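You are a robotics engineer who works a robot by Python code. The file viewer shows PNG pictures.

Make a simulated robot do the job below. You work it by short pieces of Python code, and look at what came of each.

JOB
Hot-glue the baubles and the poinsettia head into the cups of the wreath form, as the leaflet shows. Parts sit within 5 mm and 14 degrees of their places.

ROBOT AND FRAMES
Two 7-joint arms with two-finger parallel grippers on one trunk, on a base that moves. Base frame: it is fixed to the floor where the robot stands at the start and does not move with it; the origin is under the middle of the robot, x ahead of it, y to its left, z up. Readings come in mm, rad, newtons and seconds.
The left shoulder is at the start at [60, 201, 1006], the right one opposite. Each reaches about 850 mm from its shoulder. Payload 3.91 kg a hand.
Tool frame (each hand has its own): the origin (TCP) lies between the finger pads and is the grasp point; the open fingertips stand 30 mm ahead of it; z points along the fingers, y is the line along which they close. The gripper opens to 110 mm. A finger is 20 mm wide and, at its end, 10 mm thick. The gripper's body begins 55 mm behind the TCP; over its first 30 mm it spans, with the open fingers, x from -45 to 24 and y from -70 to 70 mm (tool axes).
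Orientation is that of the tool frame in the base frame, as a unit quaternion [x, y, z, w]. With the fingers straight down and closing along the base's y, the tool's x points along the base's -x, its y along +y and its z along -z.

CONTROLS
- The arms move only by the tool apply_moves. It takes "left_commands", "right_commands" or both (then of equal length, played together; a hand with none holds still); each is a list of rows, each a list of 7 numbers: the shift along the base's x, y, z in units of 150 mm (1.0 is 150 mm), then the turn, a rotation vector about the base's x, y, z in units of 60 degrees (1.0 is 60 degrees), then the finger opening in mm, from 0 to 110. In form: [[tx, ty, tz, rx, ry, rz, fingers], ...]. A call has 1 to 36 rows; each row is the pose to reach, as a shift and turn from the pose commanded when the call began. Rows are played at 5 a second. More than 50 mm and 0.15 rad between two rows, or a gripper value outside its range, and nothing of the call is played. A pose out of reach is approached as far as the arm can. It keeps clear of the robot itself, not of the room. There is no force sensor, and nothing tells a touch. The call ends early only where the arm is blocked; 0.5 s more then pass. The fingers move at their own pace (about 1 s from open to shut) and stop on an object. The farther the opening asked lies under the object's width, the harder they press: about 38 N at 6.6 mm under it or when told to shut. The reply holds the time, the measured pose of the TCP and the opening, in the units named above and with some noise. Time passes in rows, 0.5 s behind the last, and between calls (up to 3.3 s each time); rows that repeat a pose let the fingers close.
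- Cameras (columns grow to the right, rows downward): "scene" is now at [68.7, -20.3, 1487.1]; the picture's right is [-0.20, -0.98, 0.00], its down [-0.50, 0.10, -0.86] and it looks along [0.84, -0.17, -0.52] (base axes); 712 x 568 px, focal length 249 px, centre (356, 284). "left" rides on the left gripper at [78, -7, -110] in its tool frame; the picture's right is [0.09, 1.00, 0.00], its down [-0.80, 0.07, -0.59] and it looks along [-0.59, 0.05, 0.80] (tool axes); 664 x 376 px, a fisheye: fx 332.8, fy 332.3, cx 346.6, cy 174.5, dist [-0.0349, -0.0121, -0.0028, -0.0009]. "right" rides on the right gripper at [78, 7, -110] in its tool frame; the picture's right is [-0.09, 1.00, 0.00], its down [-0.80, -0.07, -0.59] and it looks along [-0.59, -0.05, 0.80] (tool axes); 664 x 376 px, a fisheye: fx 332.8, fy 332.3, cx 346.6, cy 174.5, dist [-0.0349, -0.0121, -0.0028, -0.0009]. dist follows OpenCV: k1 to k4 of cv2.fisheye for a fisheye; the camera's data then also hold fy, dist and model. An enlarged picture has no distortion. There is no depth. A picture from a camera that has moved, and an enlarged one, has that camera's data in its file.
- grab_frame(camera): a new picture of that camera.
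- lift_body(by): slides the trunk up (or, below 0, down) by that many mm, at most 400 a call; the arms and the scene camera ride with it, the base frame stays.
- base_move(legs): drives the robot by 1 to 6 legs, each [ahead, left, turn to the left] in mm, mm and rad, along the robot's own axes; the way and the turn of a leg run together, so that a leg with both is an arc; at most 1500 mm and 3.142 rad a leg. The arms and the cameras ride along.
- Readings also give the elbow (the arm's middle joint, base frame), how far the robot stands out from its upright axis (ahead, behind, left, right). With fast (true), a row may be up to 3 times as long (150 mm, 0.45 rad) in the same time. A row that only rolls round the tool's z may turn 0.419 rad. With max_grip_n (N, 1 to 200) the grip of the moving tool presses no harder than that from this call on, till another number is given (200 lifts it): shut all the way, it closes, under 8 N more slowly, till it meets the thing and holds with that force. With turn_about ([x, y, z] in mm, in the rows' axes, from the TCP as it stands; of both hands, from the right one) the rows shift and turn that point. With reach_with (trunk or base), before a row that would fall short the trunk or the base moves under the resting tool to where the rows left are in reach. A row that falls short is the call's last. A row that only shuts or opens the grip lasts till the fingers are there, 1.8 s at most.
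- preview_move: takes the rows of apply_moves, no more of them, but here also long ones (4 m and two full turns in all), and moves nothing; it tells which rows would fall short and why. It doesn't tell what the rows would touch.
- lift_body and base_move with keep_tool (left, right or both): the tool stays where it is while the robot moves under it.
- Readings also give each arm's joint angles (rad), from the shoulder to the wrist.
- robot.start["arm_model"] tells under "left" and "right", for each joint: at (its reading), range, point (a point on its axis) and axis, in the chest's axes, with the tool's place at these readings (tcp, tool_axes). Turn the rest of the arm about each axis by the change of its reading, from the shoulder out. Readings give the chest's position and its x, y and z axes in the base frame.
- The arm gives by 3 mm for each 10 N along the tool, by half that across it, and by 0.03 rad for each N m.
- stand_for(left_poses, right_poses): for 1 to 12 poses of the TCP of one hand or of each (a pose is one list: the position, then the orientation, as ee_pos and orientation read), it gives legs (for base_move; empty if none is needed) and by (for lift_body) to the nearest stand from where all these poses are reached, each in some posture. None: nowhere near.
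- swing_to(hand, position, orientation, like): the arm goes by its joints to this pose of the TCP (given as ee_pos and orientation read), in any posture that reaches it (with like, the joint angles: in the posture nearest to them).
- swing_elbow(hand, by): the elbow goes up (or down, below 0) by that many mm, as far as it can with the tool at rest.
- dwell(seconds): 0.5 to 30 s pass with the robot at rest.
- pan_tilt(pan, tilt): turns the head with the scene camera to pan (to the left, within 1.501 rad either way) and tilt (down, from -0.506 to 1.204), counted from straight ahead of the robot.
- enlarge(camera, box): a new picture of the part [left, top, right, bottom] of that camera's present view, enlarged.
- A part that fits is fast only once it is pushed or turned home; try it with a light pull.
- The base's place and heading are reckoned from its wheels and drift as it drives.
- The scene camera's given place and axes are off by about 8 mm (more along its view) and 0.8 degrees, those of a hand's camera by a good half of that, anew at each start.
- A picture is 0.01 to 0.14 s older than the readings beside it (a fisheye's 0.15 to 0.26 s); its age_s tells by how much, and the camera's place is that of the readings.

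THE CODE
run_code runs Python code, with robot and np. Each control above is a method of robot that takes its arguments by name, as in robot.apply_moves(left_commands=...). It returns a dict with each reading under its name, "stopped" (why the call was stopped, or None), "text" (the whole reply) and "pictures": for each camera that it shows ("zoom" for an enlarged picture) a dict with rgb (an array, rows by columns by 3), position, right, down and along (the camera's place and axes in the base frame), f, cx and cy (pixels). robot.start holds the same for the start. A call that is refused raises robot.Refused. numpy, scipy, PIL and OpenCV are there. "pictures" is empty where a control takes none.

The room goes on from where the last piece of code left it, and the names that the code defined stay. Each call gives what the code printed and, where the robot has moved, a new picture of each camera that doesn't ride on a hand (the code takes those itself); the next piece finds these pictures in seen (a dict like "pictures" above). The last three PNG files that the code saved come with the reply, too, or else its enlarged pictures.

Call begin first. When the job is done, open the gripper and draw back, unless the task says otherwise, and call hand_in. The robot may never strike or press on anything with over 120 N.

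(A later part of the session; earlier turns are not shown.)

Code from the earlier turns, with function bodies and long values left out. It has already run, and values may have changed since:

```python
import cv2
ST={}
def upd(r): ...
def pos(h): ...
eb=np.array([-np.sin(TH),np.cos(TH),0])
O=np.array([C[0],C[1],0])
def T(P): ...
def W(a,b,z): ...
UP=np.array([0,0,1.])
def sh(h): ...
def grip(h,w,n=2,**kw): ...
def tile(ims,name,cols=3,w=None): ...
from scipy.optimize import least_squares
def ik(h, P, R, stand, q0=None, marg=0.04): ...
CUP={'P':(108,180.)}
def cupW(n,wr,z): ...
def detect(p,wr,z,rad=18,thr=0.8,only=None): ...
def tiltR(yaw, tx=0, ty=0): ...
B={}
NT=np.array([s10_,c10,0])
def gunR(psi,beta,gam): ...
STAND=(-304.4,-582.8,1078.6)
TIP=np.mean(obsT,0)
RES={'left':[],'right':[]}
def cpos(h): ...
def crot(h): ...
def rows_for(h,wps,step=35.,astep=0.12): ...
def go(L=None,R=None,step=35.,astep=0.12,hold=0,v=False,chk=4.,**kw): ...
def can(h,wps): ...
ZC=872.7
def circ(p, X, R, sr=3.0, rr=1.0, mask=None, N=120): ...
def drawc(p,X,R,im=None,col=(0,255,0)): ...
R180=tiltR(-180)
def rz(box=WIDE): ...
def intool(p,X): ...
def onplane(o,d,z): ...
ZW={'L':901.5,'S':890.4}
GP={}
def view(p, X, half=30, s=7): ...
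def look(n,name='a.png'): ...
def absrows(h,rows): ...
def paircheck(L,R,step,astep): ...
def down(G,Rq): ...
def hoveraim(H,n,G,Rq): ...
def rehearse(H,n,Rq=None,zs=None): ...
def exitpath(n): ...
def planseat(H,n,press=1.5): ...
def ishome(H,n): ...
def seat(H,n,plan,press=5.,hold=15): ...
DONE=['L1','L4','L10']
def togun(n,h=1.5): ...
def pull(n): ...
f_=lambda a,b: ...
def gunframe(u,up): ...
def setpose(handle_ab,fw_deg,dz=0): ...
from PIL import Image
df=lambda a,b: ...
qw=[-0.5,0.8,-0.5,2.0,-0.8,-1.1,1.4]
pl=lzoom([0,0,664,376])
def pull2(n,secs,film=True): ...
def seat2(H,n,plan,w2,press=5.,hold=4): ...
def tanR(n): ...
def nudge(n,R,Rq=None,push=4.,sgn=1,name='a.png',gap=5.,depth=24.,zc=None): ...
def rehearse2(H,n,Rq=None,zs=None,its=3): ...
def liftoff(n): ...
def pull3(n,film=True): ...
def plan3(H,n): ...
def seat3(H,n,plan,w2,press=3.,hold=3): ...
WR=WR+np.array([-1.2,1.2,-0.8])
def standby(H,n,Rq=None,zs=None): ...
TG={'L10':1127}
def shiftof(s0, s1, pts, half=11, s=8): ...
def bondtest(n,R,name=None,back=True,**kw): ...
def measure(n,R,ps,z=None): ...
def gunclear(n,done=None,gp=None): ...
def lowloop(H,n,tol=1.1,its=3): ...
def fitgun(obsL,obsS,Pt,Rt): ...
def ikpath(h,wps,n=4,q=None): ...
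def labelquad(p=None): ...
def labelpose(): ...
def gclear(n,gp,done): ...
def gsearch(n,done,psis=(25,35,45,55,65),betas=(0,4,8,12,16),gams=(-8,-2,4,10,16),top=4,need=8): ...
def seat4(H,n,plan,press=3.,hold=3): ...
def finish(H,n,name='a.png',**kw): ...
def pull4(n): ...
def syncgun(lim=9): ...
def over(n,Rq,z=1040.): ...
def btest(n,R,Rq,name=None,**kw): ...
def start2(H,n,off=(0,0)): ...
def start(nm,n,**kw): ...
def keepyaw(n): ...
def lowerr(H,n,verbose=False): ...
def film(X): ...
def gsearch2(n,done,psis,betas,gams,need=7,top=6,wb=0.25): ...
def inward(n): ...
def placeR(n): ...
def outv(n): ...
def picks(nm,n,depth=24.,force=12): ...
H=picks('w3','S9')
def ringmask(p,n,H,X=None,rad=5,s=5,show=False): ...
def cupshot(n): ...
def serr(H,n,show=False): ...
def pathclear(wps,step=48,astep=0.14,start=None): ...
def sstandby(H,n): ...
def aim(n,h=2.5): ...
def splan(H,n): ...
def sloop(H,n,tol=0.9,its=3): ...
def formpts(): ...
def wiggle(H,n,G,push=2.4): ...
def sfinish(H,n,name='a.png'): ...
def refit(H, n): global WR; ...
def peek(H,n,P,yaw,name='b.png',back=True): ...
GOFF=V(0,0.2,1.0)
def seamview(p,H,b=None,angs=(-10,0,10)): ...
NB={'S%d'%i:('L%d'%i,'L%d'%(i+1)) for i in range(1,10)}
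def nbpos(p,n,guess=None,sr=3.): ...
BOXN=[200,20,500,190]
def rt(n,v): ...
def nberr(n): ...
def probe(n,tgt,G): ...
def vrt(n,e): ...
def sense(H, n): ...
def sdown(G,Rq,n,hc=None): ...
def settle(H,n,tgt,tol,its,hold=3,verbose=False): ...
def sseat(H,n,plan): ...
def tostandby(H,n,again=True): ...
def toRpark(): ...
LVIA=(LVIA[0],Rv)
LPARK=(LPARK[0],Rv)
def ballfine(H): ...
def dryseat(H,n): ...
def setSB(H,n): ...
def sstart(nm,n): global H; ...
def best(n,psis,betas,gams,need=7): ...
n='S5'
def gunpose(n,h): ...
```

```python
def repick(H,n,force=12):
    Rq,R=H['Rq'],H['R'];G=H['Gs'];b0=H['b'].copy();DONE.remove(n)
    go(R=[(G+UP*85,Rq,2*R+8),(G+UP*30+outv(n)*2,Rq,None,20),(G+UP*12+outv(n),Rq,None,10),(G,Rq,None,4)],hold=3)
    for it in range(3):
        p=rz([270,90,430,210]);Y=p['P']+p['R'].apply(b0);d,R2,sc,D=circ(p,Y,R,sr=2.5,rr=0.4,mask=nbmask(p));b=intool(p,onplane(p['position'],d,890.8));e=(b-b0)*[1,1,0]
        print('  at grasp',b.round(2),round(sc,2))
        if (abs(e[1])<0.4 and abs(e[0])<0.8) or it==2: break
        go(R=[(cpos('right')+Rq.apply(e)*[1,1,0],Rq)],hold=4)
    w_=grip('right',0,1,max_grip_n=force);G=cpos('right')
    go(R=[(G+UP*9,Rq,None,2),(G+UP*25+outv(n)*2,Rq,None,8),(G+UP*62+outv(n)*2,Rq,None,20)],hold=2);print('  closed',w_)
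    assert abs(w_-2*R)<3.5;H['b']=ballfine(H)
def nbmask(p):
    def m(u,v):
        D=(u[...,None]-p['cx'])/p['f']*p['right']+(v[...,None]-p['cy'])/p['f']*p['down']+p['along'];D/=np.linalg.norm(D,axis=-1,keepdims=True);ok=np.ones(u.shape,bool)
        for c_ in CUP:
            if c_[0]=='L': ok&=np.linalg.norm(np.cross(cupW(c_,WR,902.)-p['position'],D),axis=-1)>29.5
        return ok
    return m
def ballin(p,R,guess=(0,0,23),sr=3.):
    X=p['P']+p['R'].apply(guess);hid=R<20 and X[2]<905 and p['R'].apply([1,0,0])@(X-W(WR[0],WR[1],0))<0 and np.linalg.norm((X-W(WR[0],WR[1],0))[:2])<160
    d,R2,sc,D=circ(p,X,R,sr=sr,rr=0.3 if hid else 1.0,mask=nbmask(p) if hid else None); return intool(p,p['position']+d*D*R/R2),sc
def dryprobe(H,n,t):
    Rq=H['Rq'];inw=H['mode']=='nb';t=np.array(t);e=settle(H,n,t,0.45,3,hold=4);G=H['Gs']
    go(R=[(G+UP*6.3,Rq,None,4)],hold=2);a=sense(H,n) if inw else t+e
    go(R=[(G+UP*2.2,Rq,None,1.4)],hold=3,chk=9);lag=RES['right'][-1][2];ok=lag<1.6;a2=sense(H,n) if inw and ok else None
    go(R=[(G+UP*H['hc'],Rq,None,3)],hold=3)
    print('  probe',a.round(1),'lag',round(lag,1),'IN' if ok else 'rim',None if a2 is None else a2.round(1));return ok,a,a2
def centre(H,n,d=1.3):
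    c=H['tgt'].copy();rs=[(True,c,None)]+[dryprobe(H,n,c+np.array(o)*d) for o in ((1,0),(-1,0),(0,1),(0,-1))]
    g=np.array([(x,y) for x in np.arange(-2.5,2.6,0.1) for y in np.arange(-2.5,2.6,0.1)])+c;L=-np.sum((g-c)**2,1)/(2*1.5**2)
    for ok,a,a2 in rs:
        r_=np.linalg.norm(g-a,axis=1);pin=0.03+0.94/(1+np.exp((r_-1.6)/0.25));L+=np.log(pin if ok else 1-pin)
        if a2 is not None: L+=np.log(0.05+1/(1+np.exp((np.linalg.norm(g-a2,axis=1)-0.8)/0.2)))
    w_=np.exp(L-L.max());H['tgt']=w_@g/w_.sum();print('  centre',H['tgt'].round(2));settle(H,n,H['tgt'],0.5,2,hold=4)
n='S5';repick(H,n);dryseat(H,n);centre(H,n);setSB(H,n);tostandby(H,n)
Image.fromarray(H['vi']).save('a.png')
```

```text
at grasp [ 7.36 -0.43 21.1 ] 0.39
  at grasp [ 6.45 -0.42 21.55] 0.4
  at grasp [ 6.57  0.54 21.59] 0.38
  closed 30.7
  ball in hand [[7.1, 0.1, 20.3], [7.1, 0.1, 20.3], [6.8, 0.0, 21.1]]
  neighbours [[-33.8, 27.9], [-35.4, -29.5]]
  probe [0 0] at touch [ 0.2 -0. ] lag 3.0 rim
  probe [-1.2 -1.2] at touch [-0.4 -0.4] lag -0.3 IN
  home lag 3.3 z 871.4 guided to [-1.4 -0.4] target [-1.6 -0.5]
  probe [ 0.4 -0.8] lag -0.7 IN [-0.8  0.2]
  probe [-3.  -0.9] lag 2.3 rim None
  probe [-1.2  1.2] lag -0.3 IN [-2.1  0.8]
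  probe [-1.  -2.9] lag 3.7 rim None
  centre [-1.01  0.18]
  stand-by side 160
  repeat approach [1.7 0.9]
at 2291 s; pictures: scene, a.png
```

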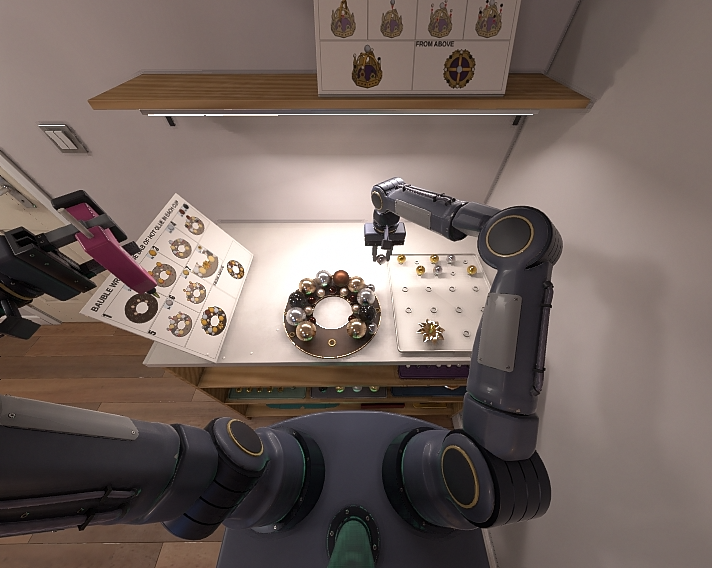

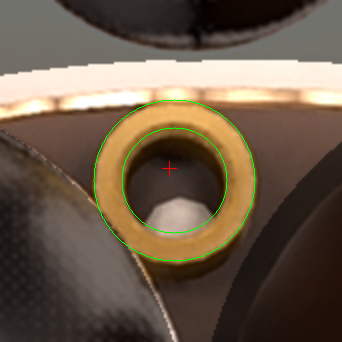

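```python
import inspect
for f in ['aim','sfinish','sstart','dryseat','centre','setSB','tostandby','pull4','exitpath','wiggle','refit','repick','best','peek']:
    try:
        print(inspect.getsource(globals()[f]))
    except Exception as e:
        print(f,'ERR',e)
```

```text
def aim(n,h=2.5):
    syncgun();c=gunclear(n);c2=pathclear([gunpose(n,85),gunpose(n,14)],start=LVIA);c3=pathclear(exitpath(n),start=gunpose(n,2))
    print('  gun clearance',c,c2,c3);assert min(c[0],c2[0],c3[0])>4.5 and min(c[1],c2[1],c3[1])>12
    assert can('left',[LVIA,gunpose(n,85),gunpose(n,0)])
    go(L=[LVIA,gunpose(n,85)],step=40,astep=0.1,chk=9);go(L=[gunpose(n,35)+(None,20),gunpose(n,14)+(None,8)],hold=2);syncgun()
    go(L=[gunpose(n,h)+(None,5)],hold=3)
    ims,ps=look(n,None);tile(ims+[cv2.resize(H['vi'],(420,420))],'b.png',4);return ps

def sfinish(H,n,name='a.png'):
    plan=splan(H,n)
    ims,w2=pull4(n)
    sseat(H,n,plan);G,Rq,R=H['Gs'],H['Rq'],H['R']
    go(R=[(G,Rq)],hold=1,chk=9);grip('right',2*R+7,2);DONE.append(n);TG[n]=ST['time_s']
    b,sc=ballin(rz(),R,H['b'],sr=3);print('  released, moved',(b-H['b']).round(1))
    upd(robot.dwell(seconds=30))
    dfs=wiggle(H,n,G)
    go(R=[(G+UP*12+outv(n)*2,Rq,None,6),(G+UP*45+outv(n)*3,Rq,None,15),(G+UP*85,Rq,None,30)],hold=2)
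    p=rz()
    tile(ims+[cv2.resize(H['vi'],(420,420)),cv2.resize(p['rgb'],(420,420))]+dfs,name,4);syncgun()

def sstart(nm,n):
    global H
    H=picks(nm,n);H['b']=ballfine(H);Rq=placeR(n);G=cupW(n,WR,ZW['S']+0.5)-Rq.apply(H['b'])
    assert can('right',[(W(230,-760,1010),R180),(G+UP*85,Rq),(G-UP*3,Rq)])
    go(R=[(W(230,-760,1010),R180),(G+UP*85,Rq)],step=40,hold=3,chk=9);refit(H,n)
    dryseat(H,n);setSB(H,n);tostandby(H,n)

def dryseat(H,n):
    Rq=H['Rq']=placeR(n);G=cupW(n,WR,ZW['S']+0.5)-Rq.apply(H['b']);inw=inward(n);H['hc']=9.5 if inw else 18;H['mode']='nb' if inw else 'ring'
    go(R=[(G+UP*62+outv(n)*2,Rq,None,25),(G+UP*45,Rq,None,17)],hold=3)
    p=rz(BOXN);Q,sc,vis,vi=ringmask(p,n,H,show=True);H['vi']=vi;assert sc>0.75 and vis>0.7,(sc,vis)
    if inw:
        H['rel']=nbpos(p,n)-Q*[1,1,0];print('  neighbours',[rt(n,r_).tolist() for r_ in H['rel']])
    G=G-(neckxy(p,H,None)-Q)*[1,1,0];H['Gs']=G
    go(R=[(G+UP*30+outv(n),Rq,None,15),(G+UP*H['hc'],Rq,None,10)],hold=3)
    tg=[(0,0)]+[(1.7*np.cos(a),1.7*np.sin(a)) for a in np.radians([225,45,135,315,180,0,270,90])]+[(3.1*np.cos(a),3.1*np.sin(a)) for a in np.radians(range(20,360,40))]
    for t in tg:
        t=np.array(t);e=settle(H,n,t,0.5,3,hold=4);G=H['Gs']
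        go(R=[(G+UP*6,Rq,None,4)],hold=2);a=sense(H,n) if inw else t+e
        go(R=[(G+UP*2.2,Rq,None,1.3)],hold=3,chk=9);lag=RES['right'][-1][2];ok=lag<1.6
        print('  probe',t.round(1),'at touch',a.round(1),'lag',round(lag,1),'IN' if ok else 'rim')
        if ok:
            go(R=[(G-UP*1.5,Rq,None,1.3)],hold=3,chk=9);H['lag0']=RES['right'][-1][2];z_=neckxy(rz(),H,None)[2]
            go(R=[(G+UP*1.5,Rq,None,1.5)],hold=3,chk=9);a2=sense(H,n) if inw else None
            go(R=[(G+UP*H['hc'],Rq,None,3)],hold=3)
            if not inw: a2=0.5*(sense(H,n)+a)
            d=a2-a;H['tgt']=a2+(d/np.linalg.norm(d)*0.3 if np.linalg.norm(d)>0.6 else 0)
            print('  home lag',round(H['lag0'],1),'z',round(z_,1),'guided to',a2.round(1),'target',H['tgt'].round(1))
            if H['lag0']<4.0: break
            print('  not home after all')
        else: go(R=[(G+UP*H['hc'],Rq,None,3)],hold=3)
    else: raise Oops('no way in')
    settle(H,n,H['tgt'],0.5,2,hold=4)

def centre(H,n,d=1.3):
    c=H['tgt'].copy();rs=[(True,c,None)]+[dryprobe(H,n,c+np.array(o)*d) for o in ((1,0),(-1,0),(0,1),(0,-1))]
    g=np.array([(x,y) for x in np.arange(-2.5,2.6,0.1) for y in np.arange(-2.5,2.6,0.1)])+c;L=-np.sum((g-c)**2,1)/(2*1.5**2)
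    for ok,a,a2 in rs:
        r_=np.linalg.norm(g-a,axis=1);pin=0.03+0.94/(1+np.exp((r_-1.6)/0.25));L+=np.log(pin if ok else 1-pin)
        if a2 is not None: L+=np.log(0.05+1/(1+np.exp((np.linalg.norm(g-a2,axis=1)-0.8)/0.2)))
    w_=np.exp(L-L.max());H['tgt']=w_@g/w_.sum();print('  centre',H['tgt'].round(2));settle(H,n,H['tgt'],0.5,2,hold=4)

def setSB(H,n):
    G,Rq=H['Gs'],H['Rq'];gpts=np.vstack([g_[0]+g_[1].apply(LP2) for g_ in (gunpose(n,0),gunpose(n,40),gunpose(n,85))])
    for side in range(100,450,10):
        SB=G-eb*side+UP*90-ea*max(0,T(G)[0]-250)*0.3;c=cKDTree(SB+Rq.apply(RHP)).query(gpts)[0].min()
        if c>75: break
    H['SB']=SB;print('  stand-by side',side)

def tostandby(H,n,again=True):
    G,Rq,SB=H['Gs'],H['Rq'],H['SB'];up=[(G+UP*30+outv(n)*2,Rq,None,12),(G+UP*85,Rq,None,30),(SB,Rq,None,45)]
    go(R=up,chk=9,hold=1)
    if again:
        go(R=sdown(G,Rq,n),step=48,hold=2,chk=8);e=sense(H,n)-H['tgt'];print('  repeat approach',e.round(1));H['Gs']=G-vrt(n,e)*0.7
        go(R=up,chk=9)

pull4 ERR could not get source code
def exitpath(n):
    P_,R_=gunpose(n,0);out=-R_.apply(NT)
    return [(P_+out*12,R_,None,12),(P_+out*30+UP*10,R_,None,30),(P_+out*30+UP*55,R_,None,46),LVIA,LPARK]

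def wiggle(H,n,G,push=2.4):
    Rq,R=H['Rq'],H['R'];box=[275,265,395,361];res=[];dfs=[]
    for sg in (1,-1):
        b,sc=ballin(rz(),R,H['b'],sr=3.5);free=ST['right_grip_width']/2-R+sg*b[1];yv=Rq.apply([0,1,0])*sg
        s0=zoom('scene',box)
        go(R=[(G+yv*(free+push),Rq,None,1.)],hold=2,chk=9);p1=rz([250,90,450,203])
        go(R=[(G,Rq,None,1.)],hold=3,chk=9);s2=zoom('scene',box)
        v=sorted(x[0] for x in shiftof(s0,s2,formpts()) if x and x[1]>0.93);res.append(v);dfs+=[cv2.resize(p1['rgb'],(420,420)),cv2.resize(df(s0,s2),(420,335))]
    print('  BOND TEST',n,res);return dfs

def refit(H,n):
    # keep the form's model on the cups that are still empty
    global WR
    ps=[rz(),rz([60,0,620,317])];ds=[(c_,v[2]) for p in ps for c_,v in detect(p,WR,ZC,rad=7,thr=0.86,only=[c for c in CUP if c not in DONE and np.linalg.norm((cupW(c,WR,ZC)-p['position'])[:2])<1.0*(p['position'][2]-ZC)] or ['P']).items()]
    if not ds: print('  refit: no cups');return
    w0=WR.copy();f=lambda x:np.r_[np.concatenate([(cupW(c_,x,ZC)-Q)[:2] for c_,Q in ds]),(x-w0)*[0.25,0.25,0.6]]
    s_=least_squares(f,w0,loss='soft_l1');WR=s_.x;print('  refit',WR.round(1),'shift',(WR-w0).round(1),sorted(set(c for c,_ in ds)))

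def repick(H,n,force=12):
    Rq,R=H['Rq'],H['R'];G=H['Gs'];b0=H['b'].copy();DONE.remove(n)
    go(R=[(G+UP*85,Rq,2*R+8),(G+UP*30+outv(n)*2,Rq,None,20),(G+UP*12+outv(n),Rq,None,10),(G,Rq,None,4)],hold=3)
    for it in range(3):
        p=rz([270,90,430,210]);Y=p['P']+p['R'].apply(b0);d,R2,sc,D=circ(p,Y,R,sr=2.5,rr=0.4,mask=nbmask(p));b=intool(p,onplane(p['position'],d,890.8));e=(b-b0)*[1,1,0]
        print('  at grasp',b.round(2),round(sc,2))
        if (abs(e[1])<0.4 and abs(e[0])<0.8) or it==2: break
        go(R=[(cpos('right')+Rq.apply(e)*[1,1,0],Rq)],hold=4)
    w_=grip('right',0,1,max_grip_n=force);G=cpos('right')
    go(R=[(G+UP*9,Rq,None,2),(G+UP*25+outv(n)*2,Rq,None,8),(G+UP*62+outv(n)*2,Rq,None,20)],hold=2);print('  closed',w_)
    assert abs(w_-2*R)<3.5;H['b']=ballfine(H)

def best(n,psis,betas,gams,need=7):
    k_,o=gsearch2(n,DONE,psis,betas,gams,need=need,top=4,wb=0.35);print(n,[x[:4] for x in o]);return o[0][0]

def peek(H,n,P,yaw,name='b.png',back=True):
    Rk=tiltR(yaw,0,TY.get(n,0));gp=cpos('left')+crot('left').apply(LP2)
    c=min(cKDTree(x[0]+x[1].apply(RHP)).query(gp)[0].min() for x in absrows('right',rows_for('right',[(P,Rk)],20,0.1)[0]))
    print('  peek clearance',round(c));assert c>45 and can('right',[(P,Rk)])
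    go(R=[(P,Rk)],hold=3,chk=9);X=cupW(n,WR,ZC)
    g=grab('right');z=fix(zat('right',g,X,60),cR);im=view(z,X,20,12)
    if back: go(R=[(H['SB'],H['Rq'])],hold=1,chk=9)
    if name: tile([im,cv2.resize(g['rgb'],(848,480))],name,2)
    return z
at 2291 s; pictures: none, as the robot has not moved
```

```python
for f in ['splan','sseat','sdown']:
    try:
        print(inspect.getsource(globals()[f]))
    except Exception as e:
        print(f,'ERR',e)
import dis
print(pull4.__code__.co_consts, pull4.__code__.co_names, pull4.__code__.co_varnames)
print(T(H['SB']),T(H['Gs']),T(pos('right')),T(pos('left')),T(LVIA[0]),T(LPARK[0]))
pl=splan(H,'S5');print(pl)
```

```text
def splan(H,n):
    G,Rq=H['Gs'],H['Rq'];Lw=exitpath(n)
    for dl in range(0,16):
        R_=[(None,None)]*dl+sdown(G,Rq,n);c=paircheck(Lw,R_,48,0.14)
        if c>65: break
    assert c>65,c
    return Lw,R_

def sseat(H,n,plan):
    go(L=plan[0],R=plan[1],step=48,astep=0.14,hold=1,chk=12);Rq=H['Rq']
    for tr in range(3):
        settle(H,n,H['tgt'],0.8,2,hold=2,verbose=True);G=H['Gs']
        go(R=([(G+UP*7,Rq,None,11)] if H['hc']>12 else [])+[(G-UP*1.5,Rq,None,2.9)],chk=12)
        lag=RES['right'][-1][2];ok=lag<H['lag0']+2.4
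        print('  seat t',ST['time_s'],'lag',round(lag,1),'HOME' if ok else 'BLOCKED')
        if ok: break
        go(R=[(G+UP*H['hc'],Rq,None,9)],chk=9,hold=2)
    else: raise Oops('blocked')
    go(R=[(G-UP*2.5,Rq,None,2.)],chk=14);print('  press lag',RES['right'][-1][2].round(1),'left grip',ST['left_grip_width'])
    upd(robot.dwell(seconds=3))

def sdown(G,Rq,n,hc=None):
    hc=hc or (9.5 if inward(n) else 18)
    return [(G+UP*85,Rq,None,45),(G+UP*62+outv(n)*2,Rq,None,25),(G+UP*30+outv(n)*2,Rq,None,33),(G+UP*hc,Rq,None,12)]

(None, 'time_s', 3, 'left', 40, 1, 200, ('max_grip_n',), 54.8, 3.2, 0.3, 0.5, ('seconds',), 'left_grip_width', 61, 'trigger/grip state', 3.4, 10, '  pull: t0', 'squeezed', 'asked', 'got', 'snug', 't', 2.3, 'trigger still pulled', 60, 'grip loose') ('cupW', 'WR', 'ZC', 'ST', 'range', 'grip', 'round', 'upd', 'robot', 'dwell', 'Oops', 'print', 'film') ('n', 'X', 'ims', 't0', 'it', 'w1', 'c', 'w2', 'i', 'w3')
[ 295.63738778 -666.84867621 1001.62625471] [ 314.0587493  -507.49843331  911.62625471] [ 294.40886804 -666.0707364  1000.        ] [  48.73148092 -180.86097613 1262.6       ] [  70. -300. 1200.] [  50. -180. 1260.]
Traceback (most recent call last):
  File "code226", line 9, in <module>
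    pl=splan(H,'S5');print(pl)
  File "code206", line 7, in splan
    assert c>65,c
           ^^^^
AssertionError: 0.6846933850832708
at 2291 s; pictures: none, as the robot has not moved
```

```python
print(WR, DONE)
ps=aim('S5',3.2)
Lw,R_=splan(H,'S5');print(len(rows_for('left',Lw,48,0.14)[0]),len(rows_for('right',R_,48,0.14)[0]),len(R_)-4)
```

```text
[ 172.32069904 -515.08083       2.05010974] ['L10', 'L1', 'L4', 'L7', 'L2', 'L5', 'L8', 'L6', 'L3', 'L9', 'S9', 'S7']
  gun tip [ 58.3 113.8   1.7] ang 11.1 h [14.77 14.57] grip 57.4
  gun clearance (np.float64(12.9), np.float64(58.2)) (np.float64(16.4), np.float64(50.4)) (np.float64(18.4), np.float64(50.2))
  gun tip [ 56.8 114.2   1.4] ang 10.5 h [14.76 14.73] grip 57.5
15 13 5
at 2297 s; pictures: scene, b.png
```

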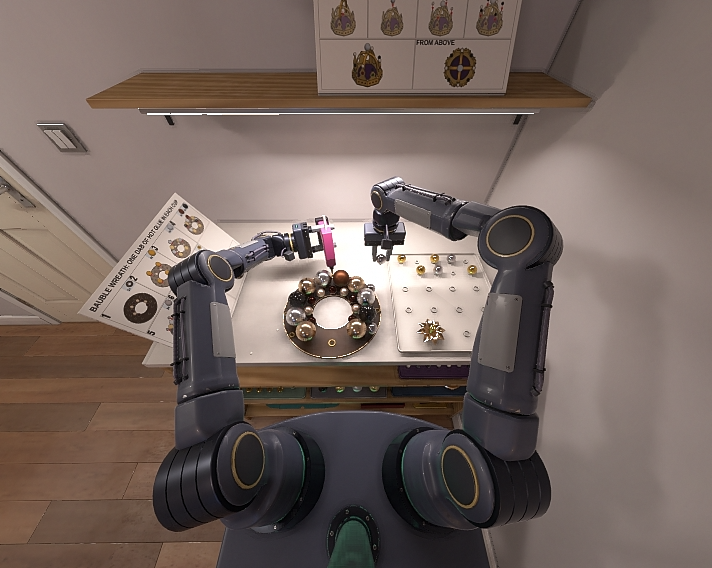

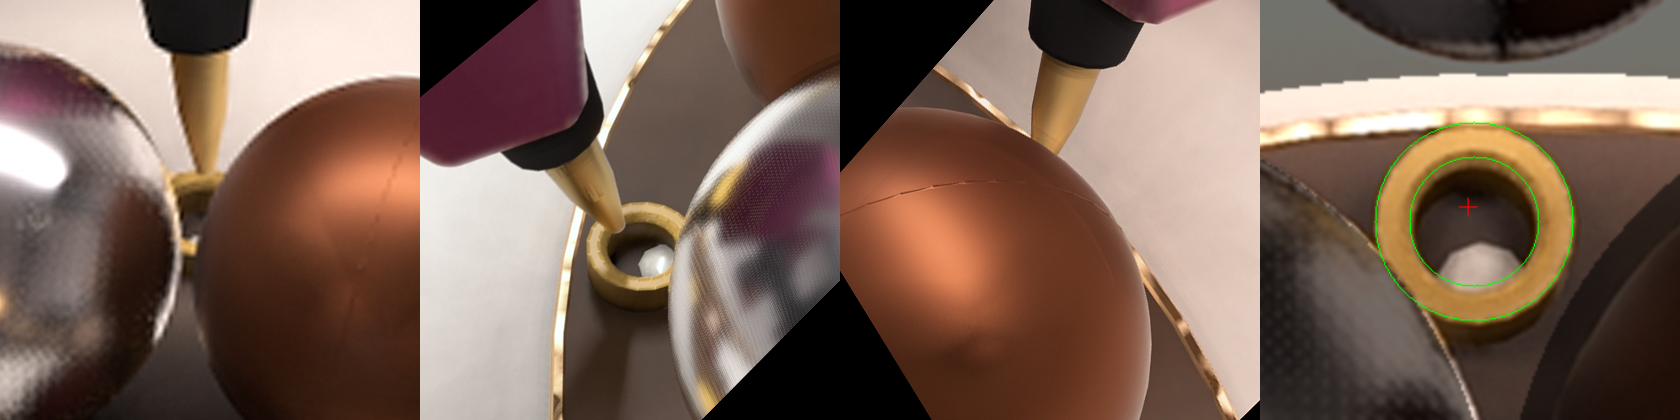

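```python
print(GOFF,NT,T(O+gunR(*GP['S5']).apply(NT)))
```

```text
[-0.12532076  0.15586759  1.        ] [0.15943607 0.98720826 0.        ] [-0.33036609 -0.08852133 -0.93969262]
at 2297 s; pictures: none, as the robot has not moved
```

```python
def vray(p,X,u,v,half=30,s=7):
    d=X-p['position'];d/=np.linalg.norm(d);ex=np.cross(d,UP);ex/=np.linalg.norm(ex);ey=np.cross(ex,d)
    return d,ex,ey,ex*(u/s)-ey*(v/s)
def reltip(n,obs,h0=4.2):
    # obs: (picture, tip px, cup centre px) in the 7 px/mm views
    X=cupW(n,WR,ZC);A=[];b=[]
    for p,t,c in obs:
        d,ex,ey,o=vray(p,X,t[0]-c[0],t[1]-c[1]);dd=X+o-p['position'];dd/=np.linalg.norm(dd)
        M=np.eye(3)-np.outer(dd,dd);A.append(M);b.append(M@o)
    A.append(np.array([[0,0,0.3]]));b.append(np.array([0.3*h0]))
    Y=np.linalg.lstsq(np.vstack(A),np.concatenate(b),rcond=None)[0];res=np.vstack(A)@Y-np.concatenate(b)
    dn=crot('left').apply(NT);land=Y+dn*(Y[2]+6.5)/abs(dn[2]);rim=Y+dn*Y[2]/abs(dn[2])
    print('tip',T(O+Y).round(1),'at rim',T(O+rim)[:2].round(1),'lands',T(O+land)[:2].round(1),'res',np.abs(res).max().round(1));return land
l=reltip('S5',[(ps[0],(207,170),(203,211)),(ps[1],(196,227),(218,245))])
tile([view(ps[0],cupW('S5',WR,ZC),15,20),view(ps[1],cupW('S5',WR,ZC),15,20)],'a.png',2)
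```

```text
tip [3.4 0.2 4.2] at rim [ 2.  -0.2] lands [-0.3 -0.8] res 0.5
at 2297 s; pictures: a.png
```

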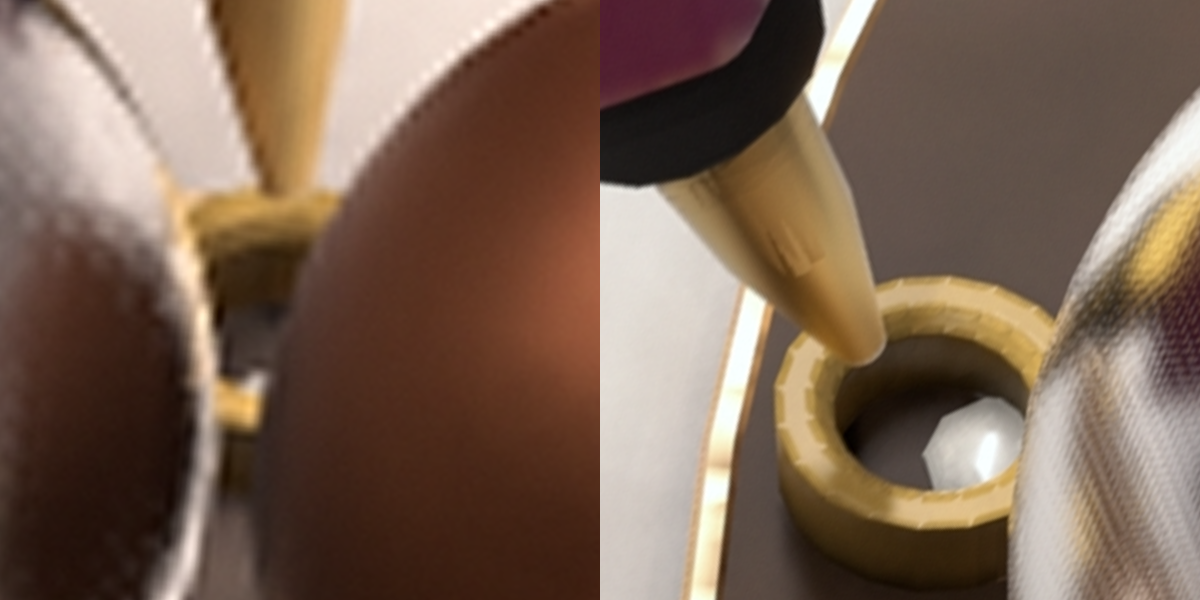

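```python
def splan(H,n):
    G,Rq=H['Gs'],H['Rq'];Lw=exitpath(n)
    for dl in range(0,16):
        R_=[(None,None)]*dl+sdown(G,Rq,n);c=paircheck(Lw,R_,48,0.14)
        if c>65: break
    assert c>65,c
    nr=len(rows_for('right',R_,48,0.14)[0]);a=absrows('left',rows_for('left',Lw,48,0.14)[0])[:nr]
    Lw=[(x[0],x[1],None,49.5) for x in a];assert len(rows_for('left',Lw,48,0.14)[0])<=nr and paircheck(Lw,R_,48,0.14)>65
    print('  rows',nr,'delay',dl);return Lw,R_
def sfinish(H,n,name='a.png'):
    plan=splan(H,n)
    ims,w2=pull4(n)
    sseat(H,n,plan);G,Rq,R=H['Gs'],H['Rq'],H['R']
    go(R=[(G,Rq)],hold=1,chk=9);grip('right',2*R+7,2);DONE.append(n);TG[n]=ST['time_s']
    b,sc=ballin(rz(),R,H['b'],sr=3);print('  released, moved',(b-H['b']).round(1))
    upd(robot.dwell(seconds=28))
    dfs=wiggle(H,n,G)
    go(R=[(G+UP*12+outv(n)*2,Rq,None,6),(G+UP*45+outv(n)*3,Rq,None,15),(G+UP*85,Rq,None,30)],hold=2)
    p=rz()
    go(L=[LPARK],step=40,astep=0.1,chk=9)
    tile(ims+[cv2.resize(H['vi'],(420,420)),cv2.resize(p['rgb'],(420,420))]+dfs,name,4);syncgun()
pl=splan(H,'S5');print(T(pl[0][-1][0]))
sfinish(H,'S5')
```

```text
rows 13 delay 5
[  63.33333333 -260.         1220.        ]
  rows 13 delay 5
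  pull: t0 2296.9 squeezed 53.9 asked 57.1 got 58.2 snug 57.6 t 2298.9
   low t 2302.2 [-0.3  0.6]
  seat t 2303.2 lag 2.5 HOME
  press lag 3.4 left grip 57.6
  released, moved [-1.   0.6 -0.5]
  BOND TEST S5 [[0.2, 0.3, 0.9, 1.2, 1.3, 1.3, 1.4, 1.6, 1.7], [0.1, 0.3, 0.3, 0.7, 0.8, 0.8, 0.9, 0.9, 1.0]]
  gun tip [ 56.7 114.1   1.8] ang 10.6 h [14.83 14.67] grip 57.6
at 2346 s; pictures: scene, a.png
```

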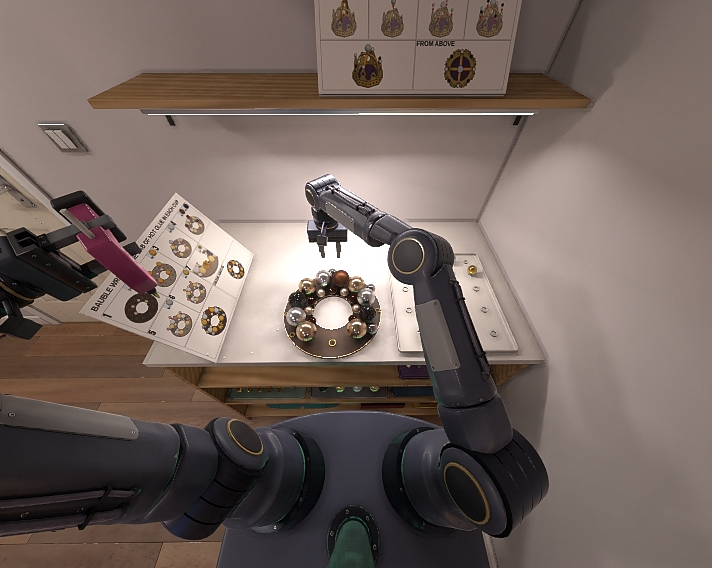

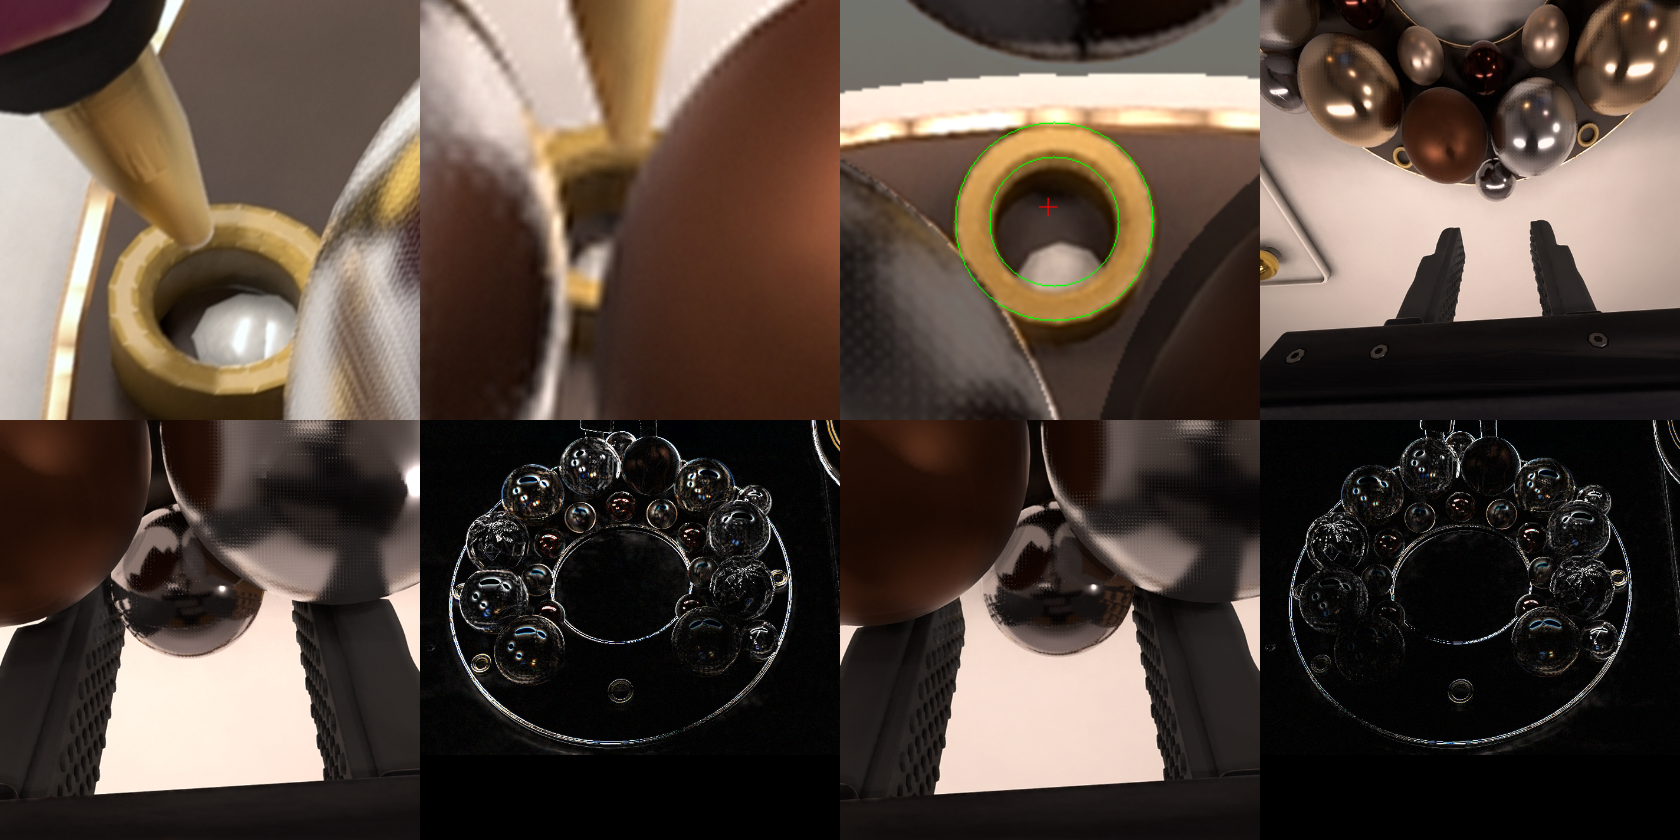

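```python
def sstart(nm,n,cen=True):
    global H
    H=picks(nm,n);H['b']=ballfine(H);Rq=placeR(n);G=cupW(n,WR,ZW['S']+0.5)-Rq.apply(H['b'])
    assert can('right',[(W(230,-760,1010),R180),(G+UP*85,Rq),(G-UP*3,Rq)])
    go(R=[(W(230,-760,1010),R180),(G+UP*85,Rq)],step=40,hold=3,chk=9);refit(H,n)
    dryseat(H,n)
    if cen: centre(H,n)
    setSB(H,n);tostandby(H,n)
print({k:(T(v[0]).round(0).tolist(),v[1]) for k,v in B.items()})
GP['S3']=best('S3',[10,15,20,25,30,35],[0,2,4],[-20,-16,-12,-8]);print(GP['S3'],inward('S3'))
sstart('w4','S3')
tile(H['ims']+[cv2.resize(H['vi'],(420,420))],'a.png',4)
```

```text
{'y1': ([382.0, -753.0, 886.0], 15.6), 'y2': ([382.0, -872.0, 886.0], 15.6), 'w2': ([383.0, -931.0, 886.0], 15.6), 'y3': ([326.0, -813.0, 886.0], 15.6), 'w4': ([326.0, -872.0, 886.0], 15.6), 'y4': ([327.0, -991.0, 886.0], 15.6)}
S3 [((20, 0, -20), 12.5, 25, 0.57), ((15, 0, -20), 11.6, 41, 0.56), ((25, 0, -16), 11.5, 19, 0.57), ((15, 2, -20), 12.3, 46, 0.61)]
(20, 0, -20) True
w4 hover [ 327.3 -874.5  886.5] moved [ 1.  -2.5] R 15.7 score 0.77
  at grasp [ 5.28  1.26 21.78] on plane [ 4.73  1.21 22.82] 0.83
  at grasp [ 6.51  0.53 21.89] on plane [ 5.77  0.45 23.34] 0.82
  at grasp [ 7.58 -0.07 22.4 ] on plane [ 6.83 -0.15 23.89] 0.81
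  at grasp [ 6.4  -0.33 22.78] on plane [ 6.26 -0.35 23.07] 0.81
  closed 30.6 [ 6.33 -0.04 22.76] lifted [ 5.72 -0.01 24.49] 0.74
  ball in hand [[6.3, 0.1, 22.3], [6.5, 0.2, 21.9], [5.7, -0.0, 24.5]]
  refit: no cups
Traceback (most recent call last):
  File "code231", line 11, in <module>
    sstart('w4','S3')
    ~~~~~~^^^^^^^^^^^
  File "code231", line 6, in sstart
    dryseat(H,n)
    ~~~~~~~^^^^^
  File "code219", line 11, in dryseat
    p=rz(BOXN);Q,sc,vis,vi=ringmask(p,n,H,show=True);H['vi']=vi;assert sc>0.75 and vis>0.7,(sc,vis)
                                                                       ^^^^^^^^^^^^^^^^^^^
AssertionError: (0, 0.672140896320343)
at 2363 s; pictures: scene, 2865_zoom.png, 2866_zoom.png, 2868_zoom.png
```

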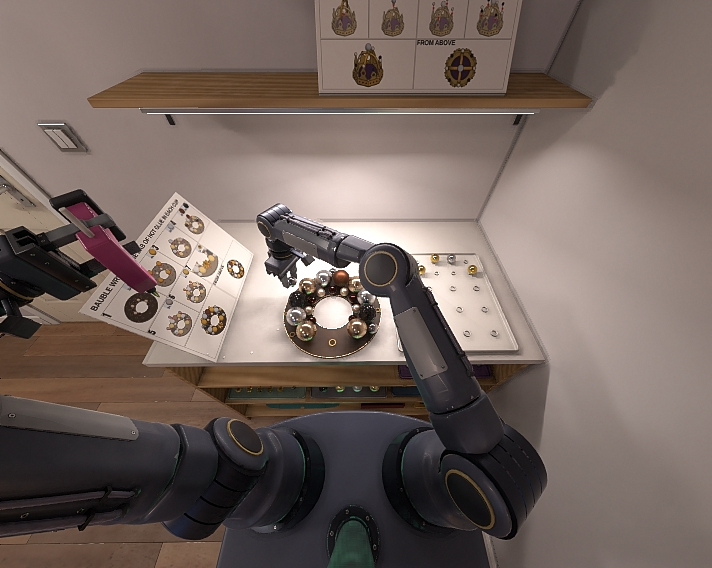

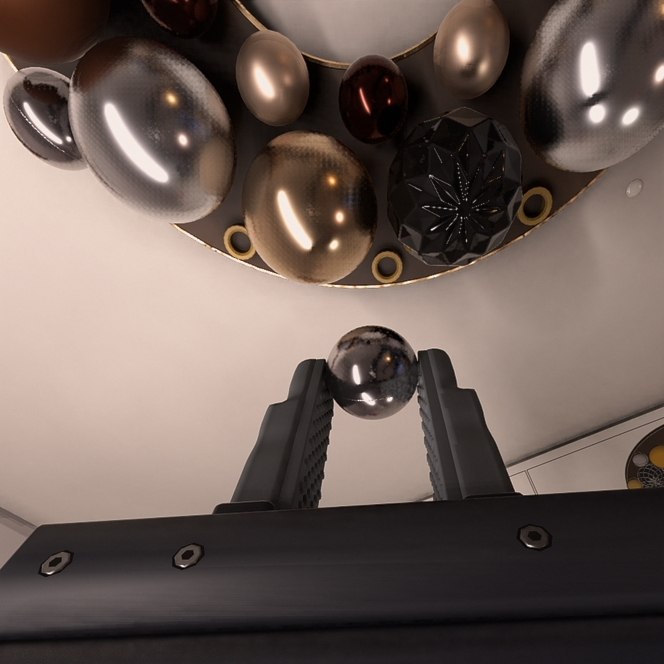

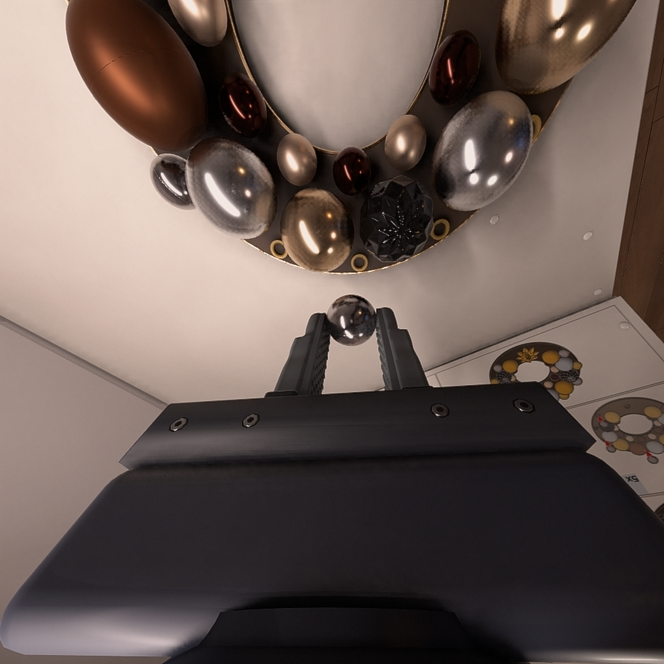

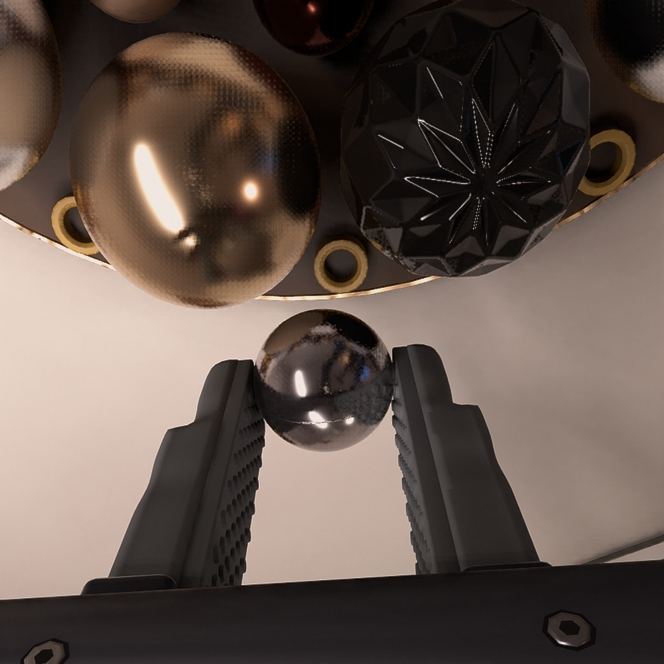

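```python
p=rz(BOXN)
print({k:(T(O+v[2]-cupW(k,WR,ZC)).round(1),v[3:]) for k,v in detect(p,WR,ZC,rad=14,thr=0.7,only=['S2','S3','S4']).items()})
tile([view(p,cupW('S3',WR,ZC),30,14),cv2.resize(H['vi'],(420,420))],'a.png',2);print(RES['right'][-1],ST['right_joints'] if 'right_joints' in ST else list(ST))
```

```text
{'S3': (array([-5.6,  2.1,  0. ]), ()), 'S4': (array([-4.7,  2.8,  0. ]), ())}
[-1.7816218  -0.47558612 -1.46201726  0.00123283  0.00087455 -0.00169223] ['stopped', 'time_s', 'left_ee_pos', 'left_orientation', 'left_grip_width', 'left_joint angles', 'left_elbow', 'right_ee_pos', 'right_orientation', 'right_grip_width', 'right_joint angles', 'right_elbow', 'trunk travel left (down, up)', 'robot x, y, heading', 'stands out', 'chest position', 'chest axes', 'head pan, tilt', "left joints allow a turn about the tool's z of", 'taken', "right joints allow a turn about the tool's z of", 'right hand out of reach, approached as far as the arm can']
at 2363 s; pictures: a.png
```

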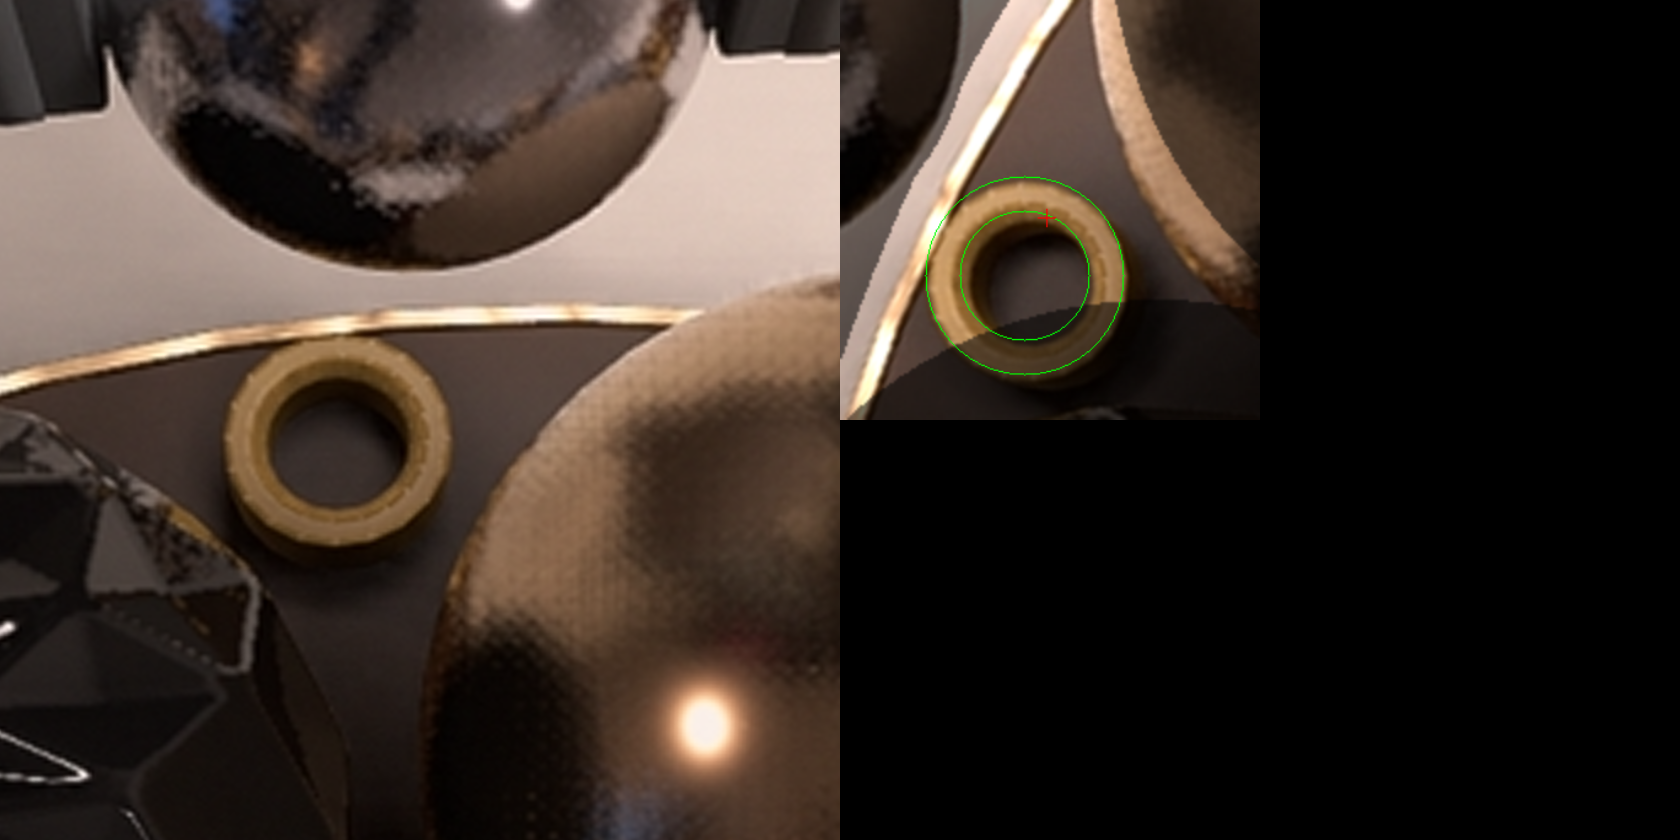

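```python
print(NB)
def resurvey(extra=(),rad=12,poses=((190,-570,1060,170),(200,-470,1050,200))):
    global WR
    ps=list(extra)
    for a_,b_,z_,y_ in poses:
        go(R=[(np.r_[cpos('right')[:2],max(1000,cpos('right')[2])],None),(W(a_,b_,z_),tiltR(y_))],hold=3,chk=9);ps+=[rz(),rz([60,0,620,317])]
    em=[c for c in CUP if c not in DONE];w0=WR.copy()
    ds=[(c_,v[2]) for p in ps for c_,v in detect(p,WR,ZC,rad=rad,thr=0.82,only=em).items()]
    print([(c_,T(O+Q-cupW(c_,WR,ZC))[:2].round(1).tolist()) for c_,Q in ds])
    f=lambda x:np.r_[np.concatenate([(cupW(c_,x,ZC)-Q)[:2] for c_,Q in ds]),(x-w0)*[0.05,0.05,0.2]]
    s_=least_squares(f,w0,loss='soft_l1');WR=s_.x;print('  resurvey',WR.round(1),'shift',(WR-w0).round(1),'rms',np.sqrt(np.mean(s_.fun**2)).round(2));return ps
p0=p
G_=cpos('right');Rq_=crot('right')
go(R=[(G_+UP*40,Rq_)],chk=9)
pss=resurvey([p0])
tile([cv2.resize(q['rgb'],(600,600)) for q in pss[1:]],'a.png',2)
```

```text
{'S1': ('L1', 'L2'), 'S2': ('L2', 'L3'), 'S3': ('L3', 'L4'), 'S4': ('L4', 'L5'), 'S5': ('L5', 'L6'), 'S6': ('L6', 'L7'), 'S7': ('L7', 'L8'), 'S8': ('L8', 'L9'), 'S9': ('L9', 'L10')}
[('P', [-2.6, -1.0]), ('S1', [-5.5, 1.4]), ('P', [-3.2, 0.6]), ('S1', [-5.5, 1.4])]
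  resurvey [ 169.3 -512.2    3.4] shift [-3.   2.9  1.3] rms 0.49
at 2369 s; pictures: scene, a.png
```

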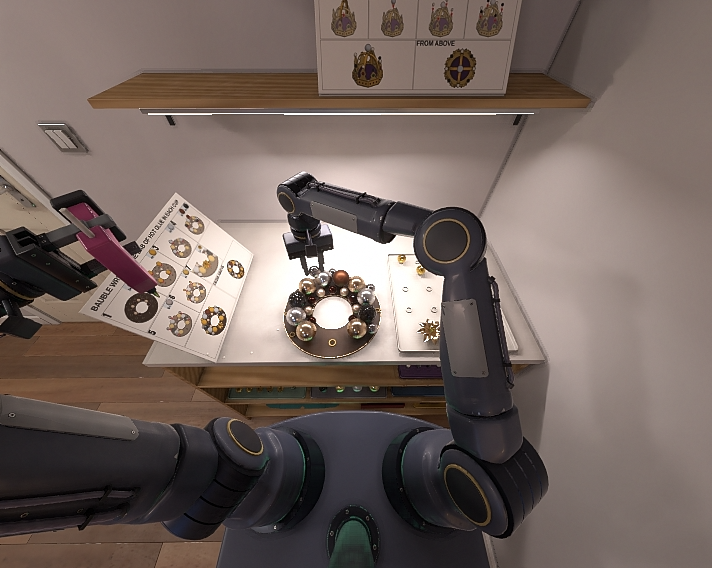

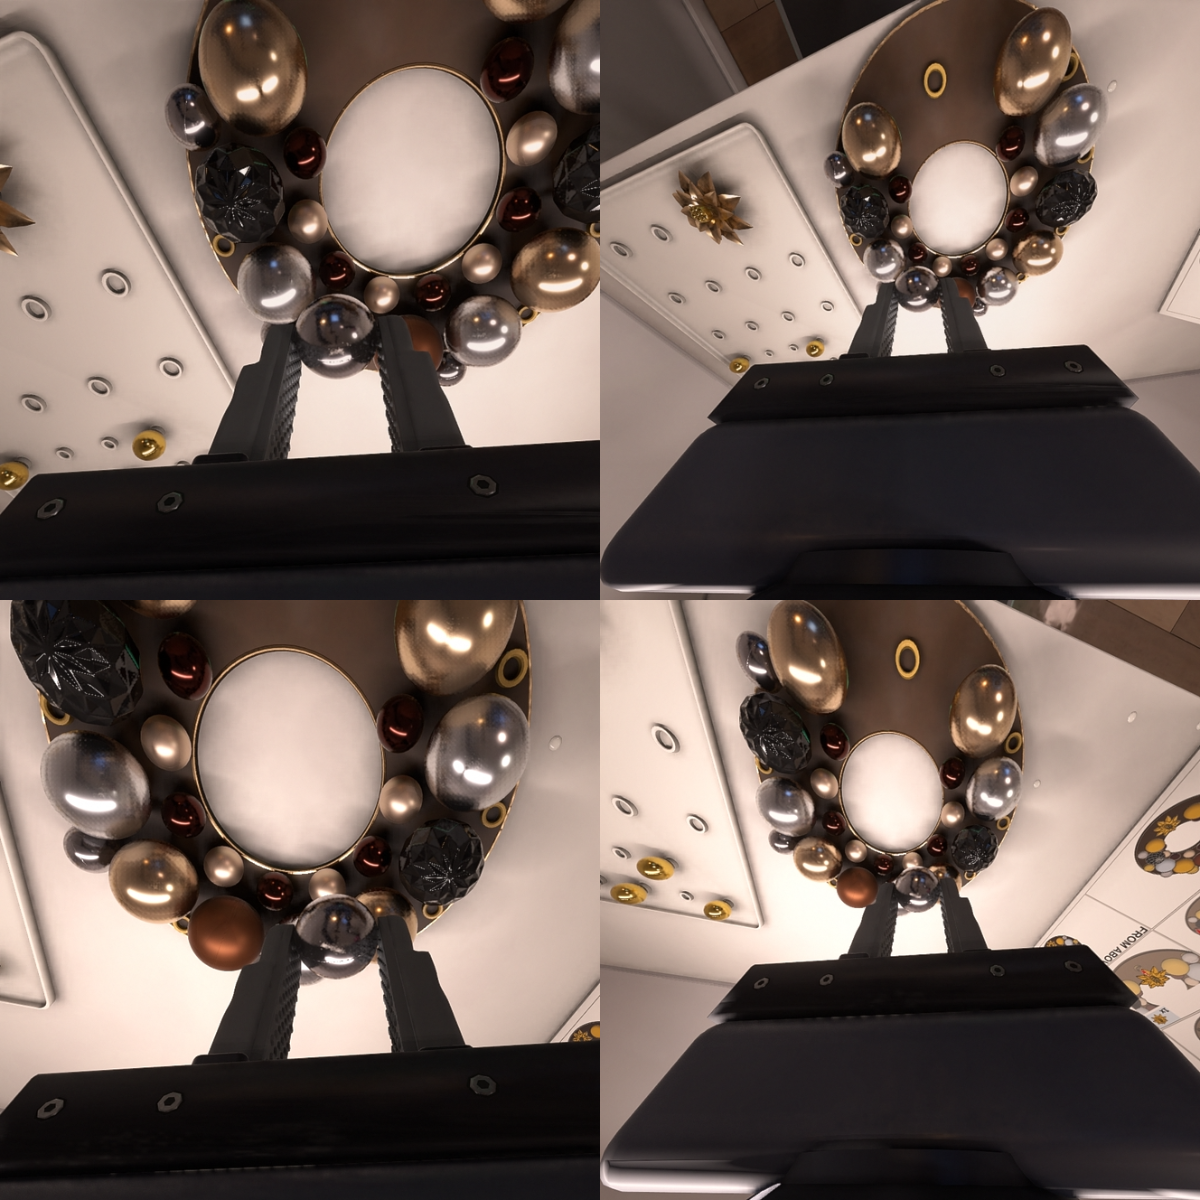

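```python
WR=WR+[0,-0.7,-0.2]
n='S3';Rq=placeR(n);G=cupW(n,WR,ZW['S']+0.5)-Rq.apply(H['b'])
go(R=[(G+UP*85,Rq)],step=40,hold=3,chk=9)
dryseat(H,n)
p=rz(BOXN);Y=nbpos(p,n);im=p['rgb'].copy()
tile([drawc(p,Y[0],27.3),drawc(p,Y[1],27.3),cv2.resize(H['vi'],(420,420)),cv2.resize(p['rgb'],(420,420))],'a.png',4)
```

```text
neighbours [[-35.0, 29.4], [-34.8, -29.6]]
  probe [0 0] at touch [0.8 0.7] lag 3.3 rim
  probe [-1.2 -1.2] at touch [-0.6 -1.5] lag -0.3 IN
  home lag 2.2 z 870.9 guided to [-0.6 -1.2] target [-0.6 -1.2]
at 2387 s; pictures: scene
```

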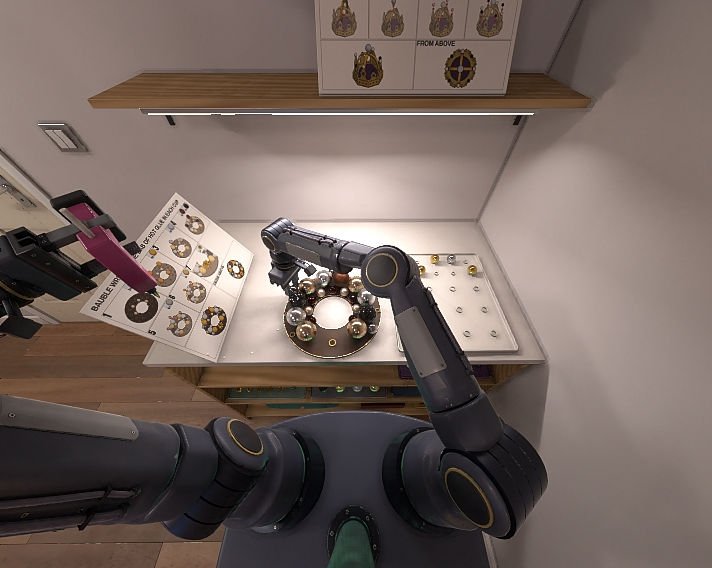

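```python
centre(H,n);setSB(H,n);tostandby(H,n)
print(T(H['SB']))
ps=aim('S3',3.2)
```

```text
probe [ 0.8 -1. ] lag 3.7 rim None
     neighbours disagree [[-1.0, -0.0], [-1.2, -1.8]]
  probe [-1.5 -1. ] lag -0.1 IN [-1.1 -0.9]
  probe [-0.9 -0.5] lag -0.7 IN [-0.6 -0.6]
  probe [-0.5 -2.7] lag 3.4 rim None
  centre [-1.05 -0.65]
  stand-by side 120
  repeat approach [ 0.5 -0.4]
[ 230.06724407 -502.65769502 1003.56201726]
  gun tip [ 56.8 114.    1.8] ang 10.6 h [14.84 14.66] grip 57.6
  gun clearance (np.float64(14.7), np.float64(20.1)) (np.float64(18.0), np.float64(26.9)) (np.float64(20.5), np.float64(22.3))
  gun tip [ 55.7 114.4   1.7] ang 10.2 h [14.71 14.67] grip 57.6
at 2421 s; pictures: scene, b.png
```

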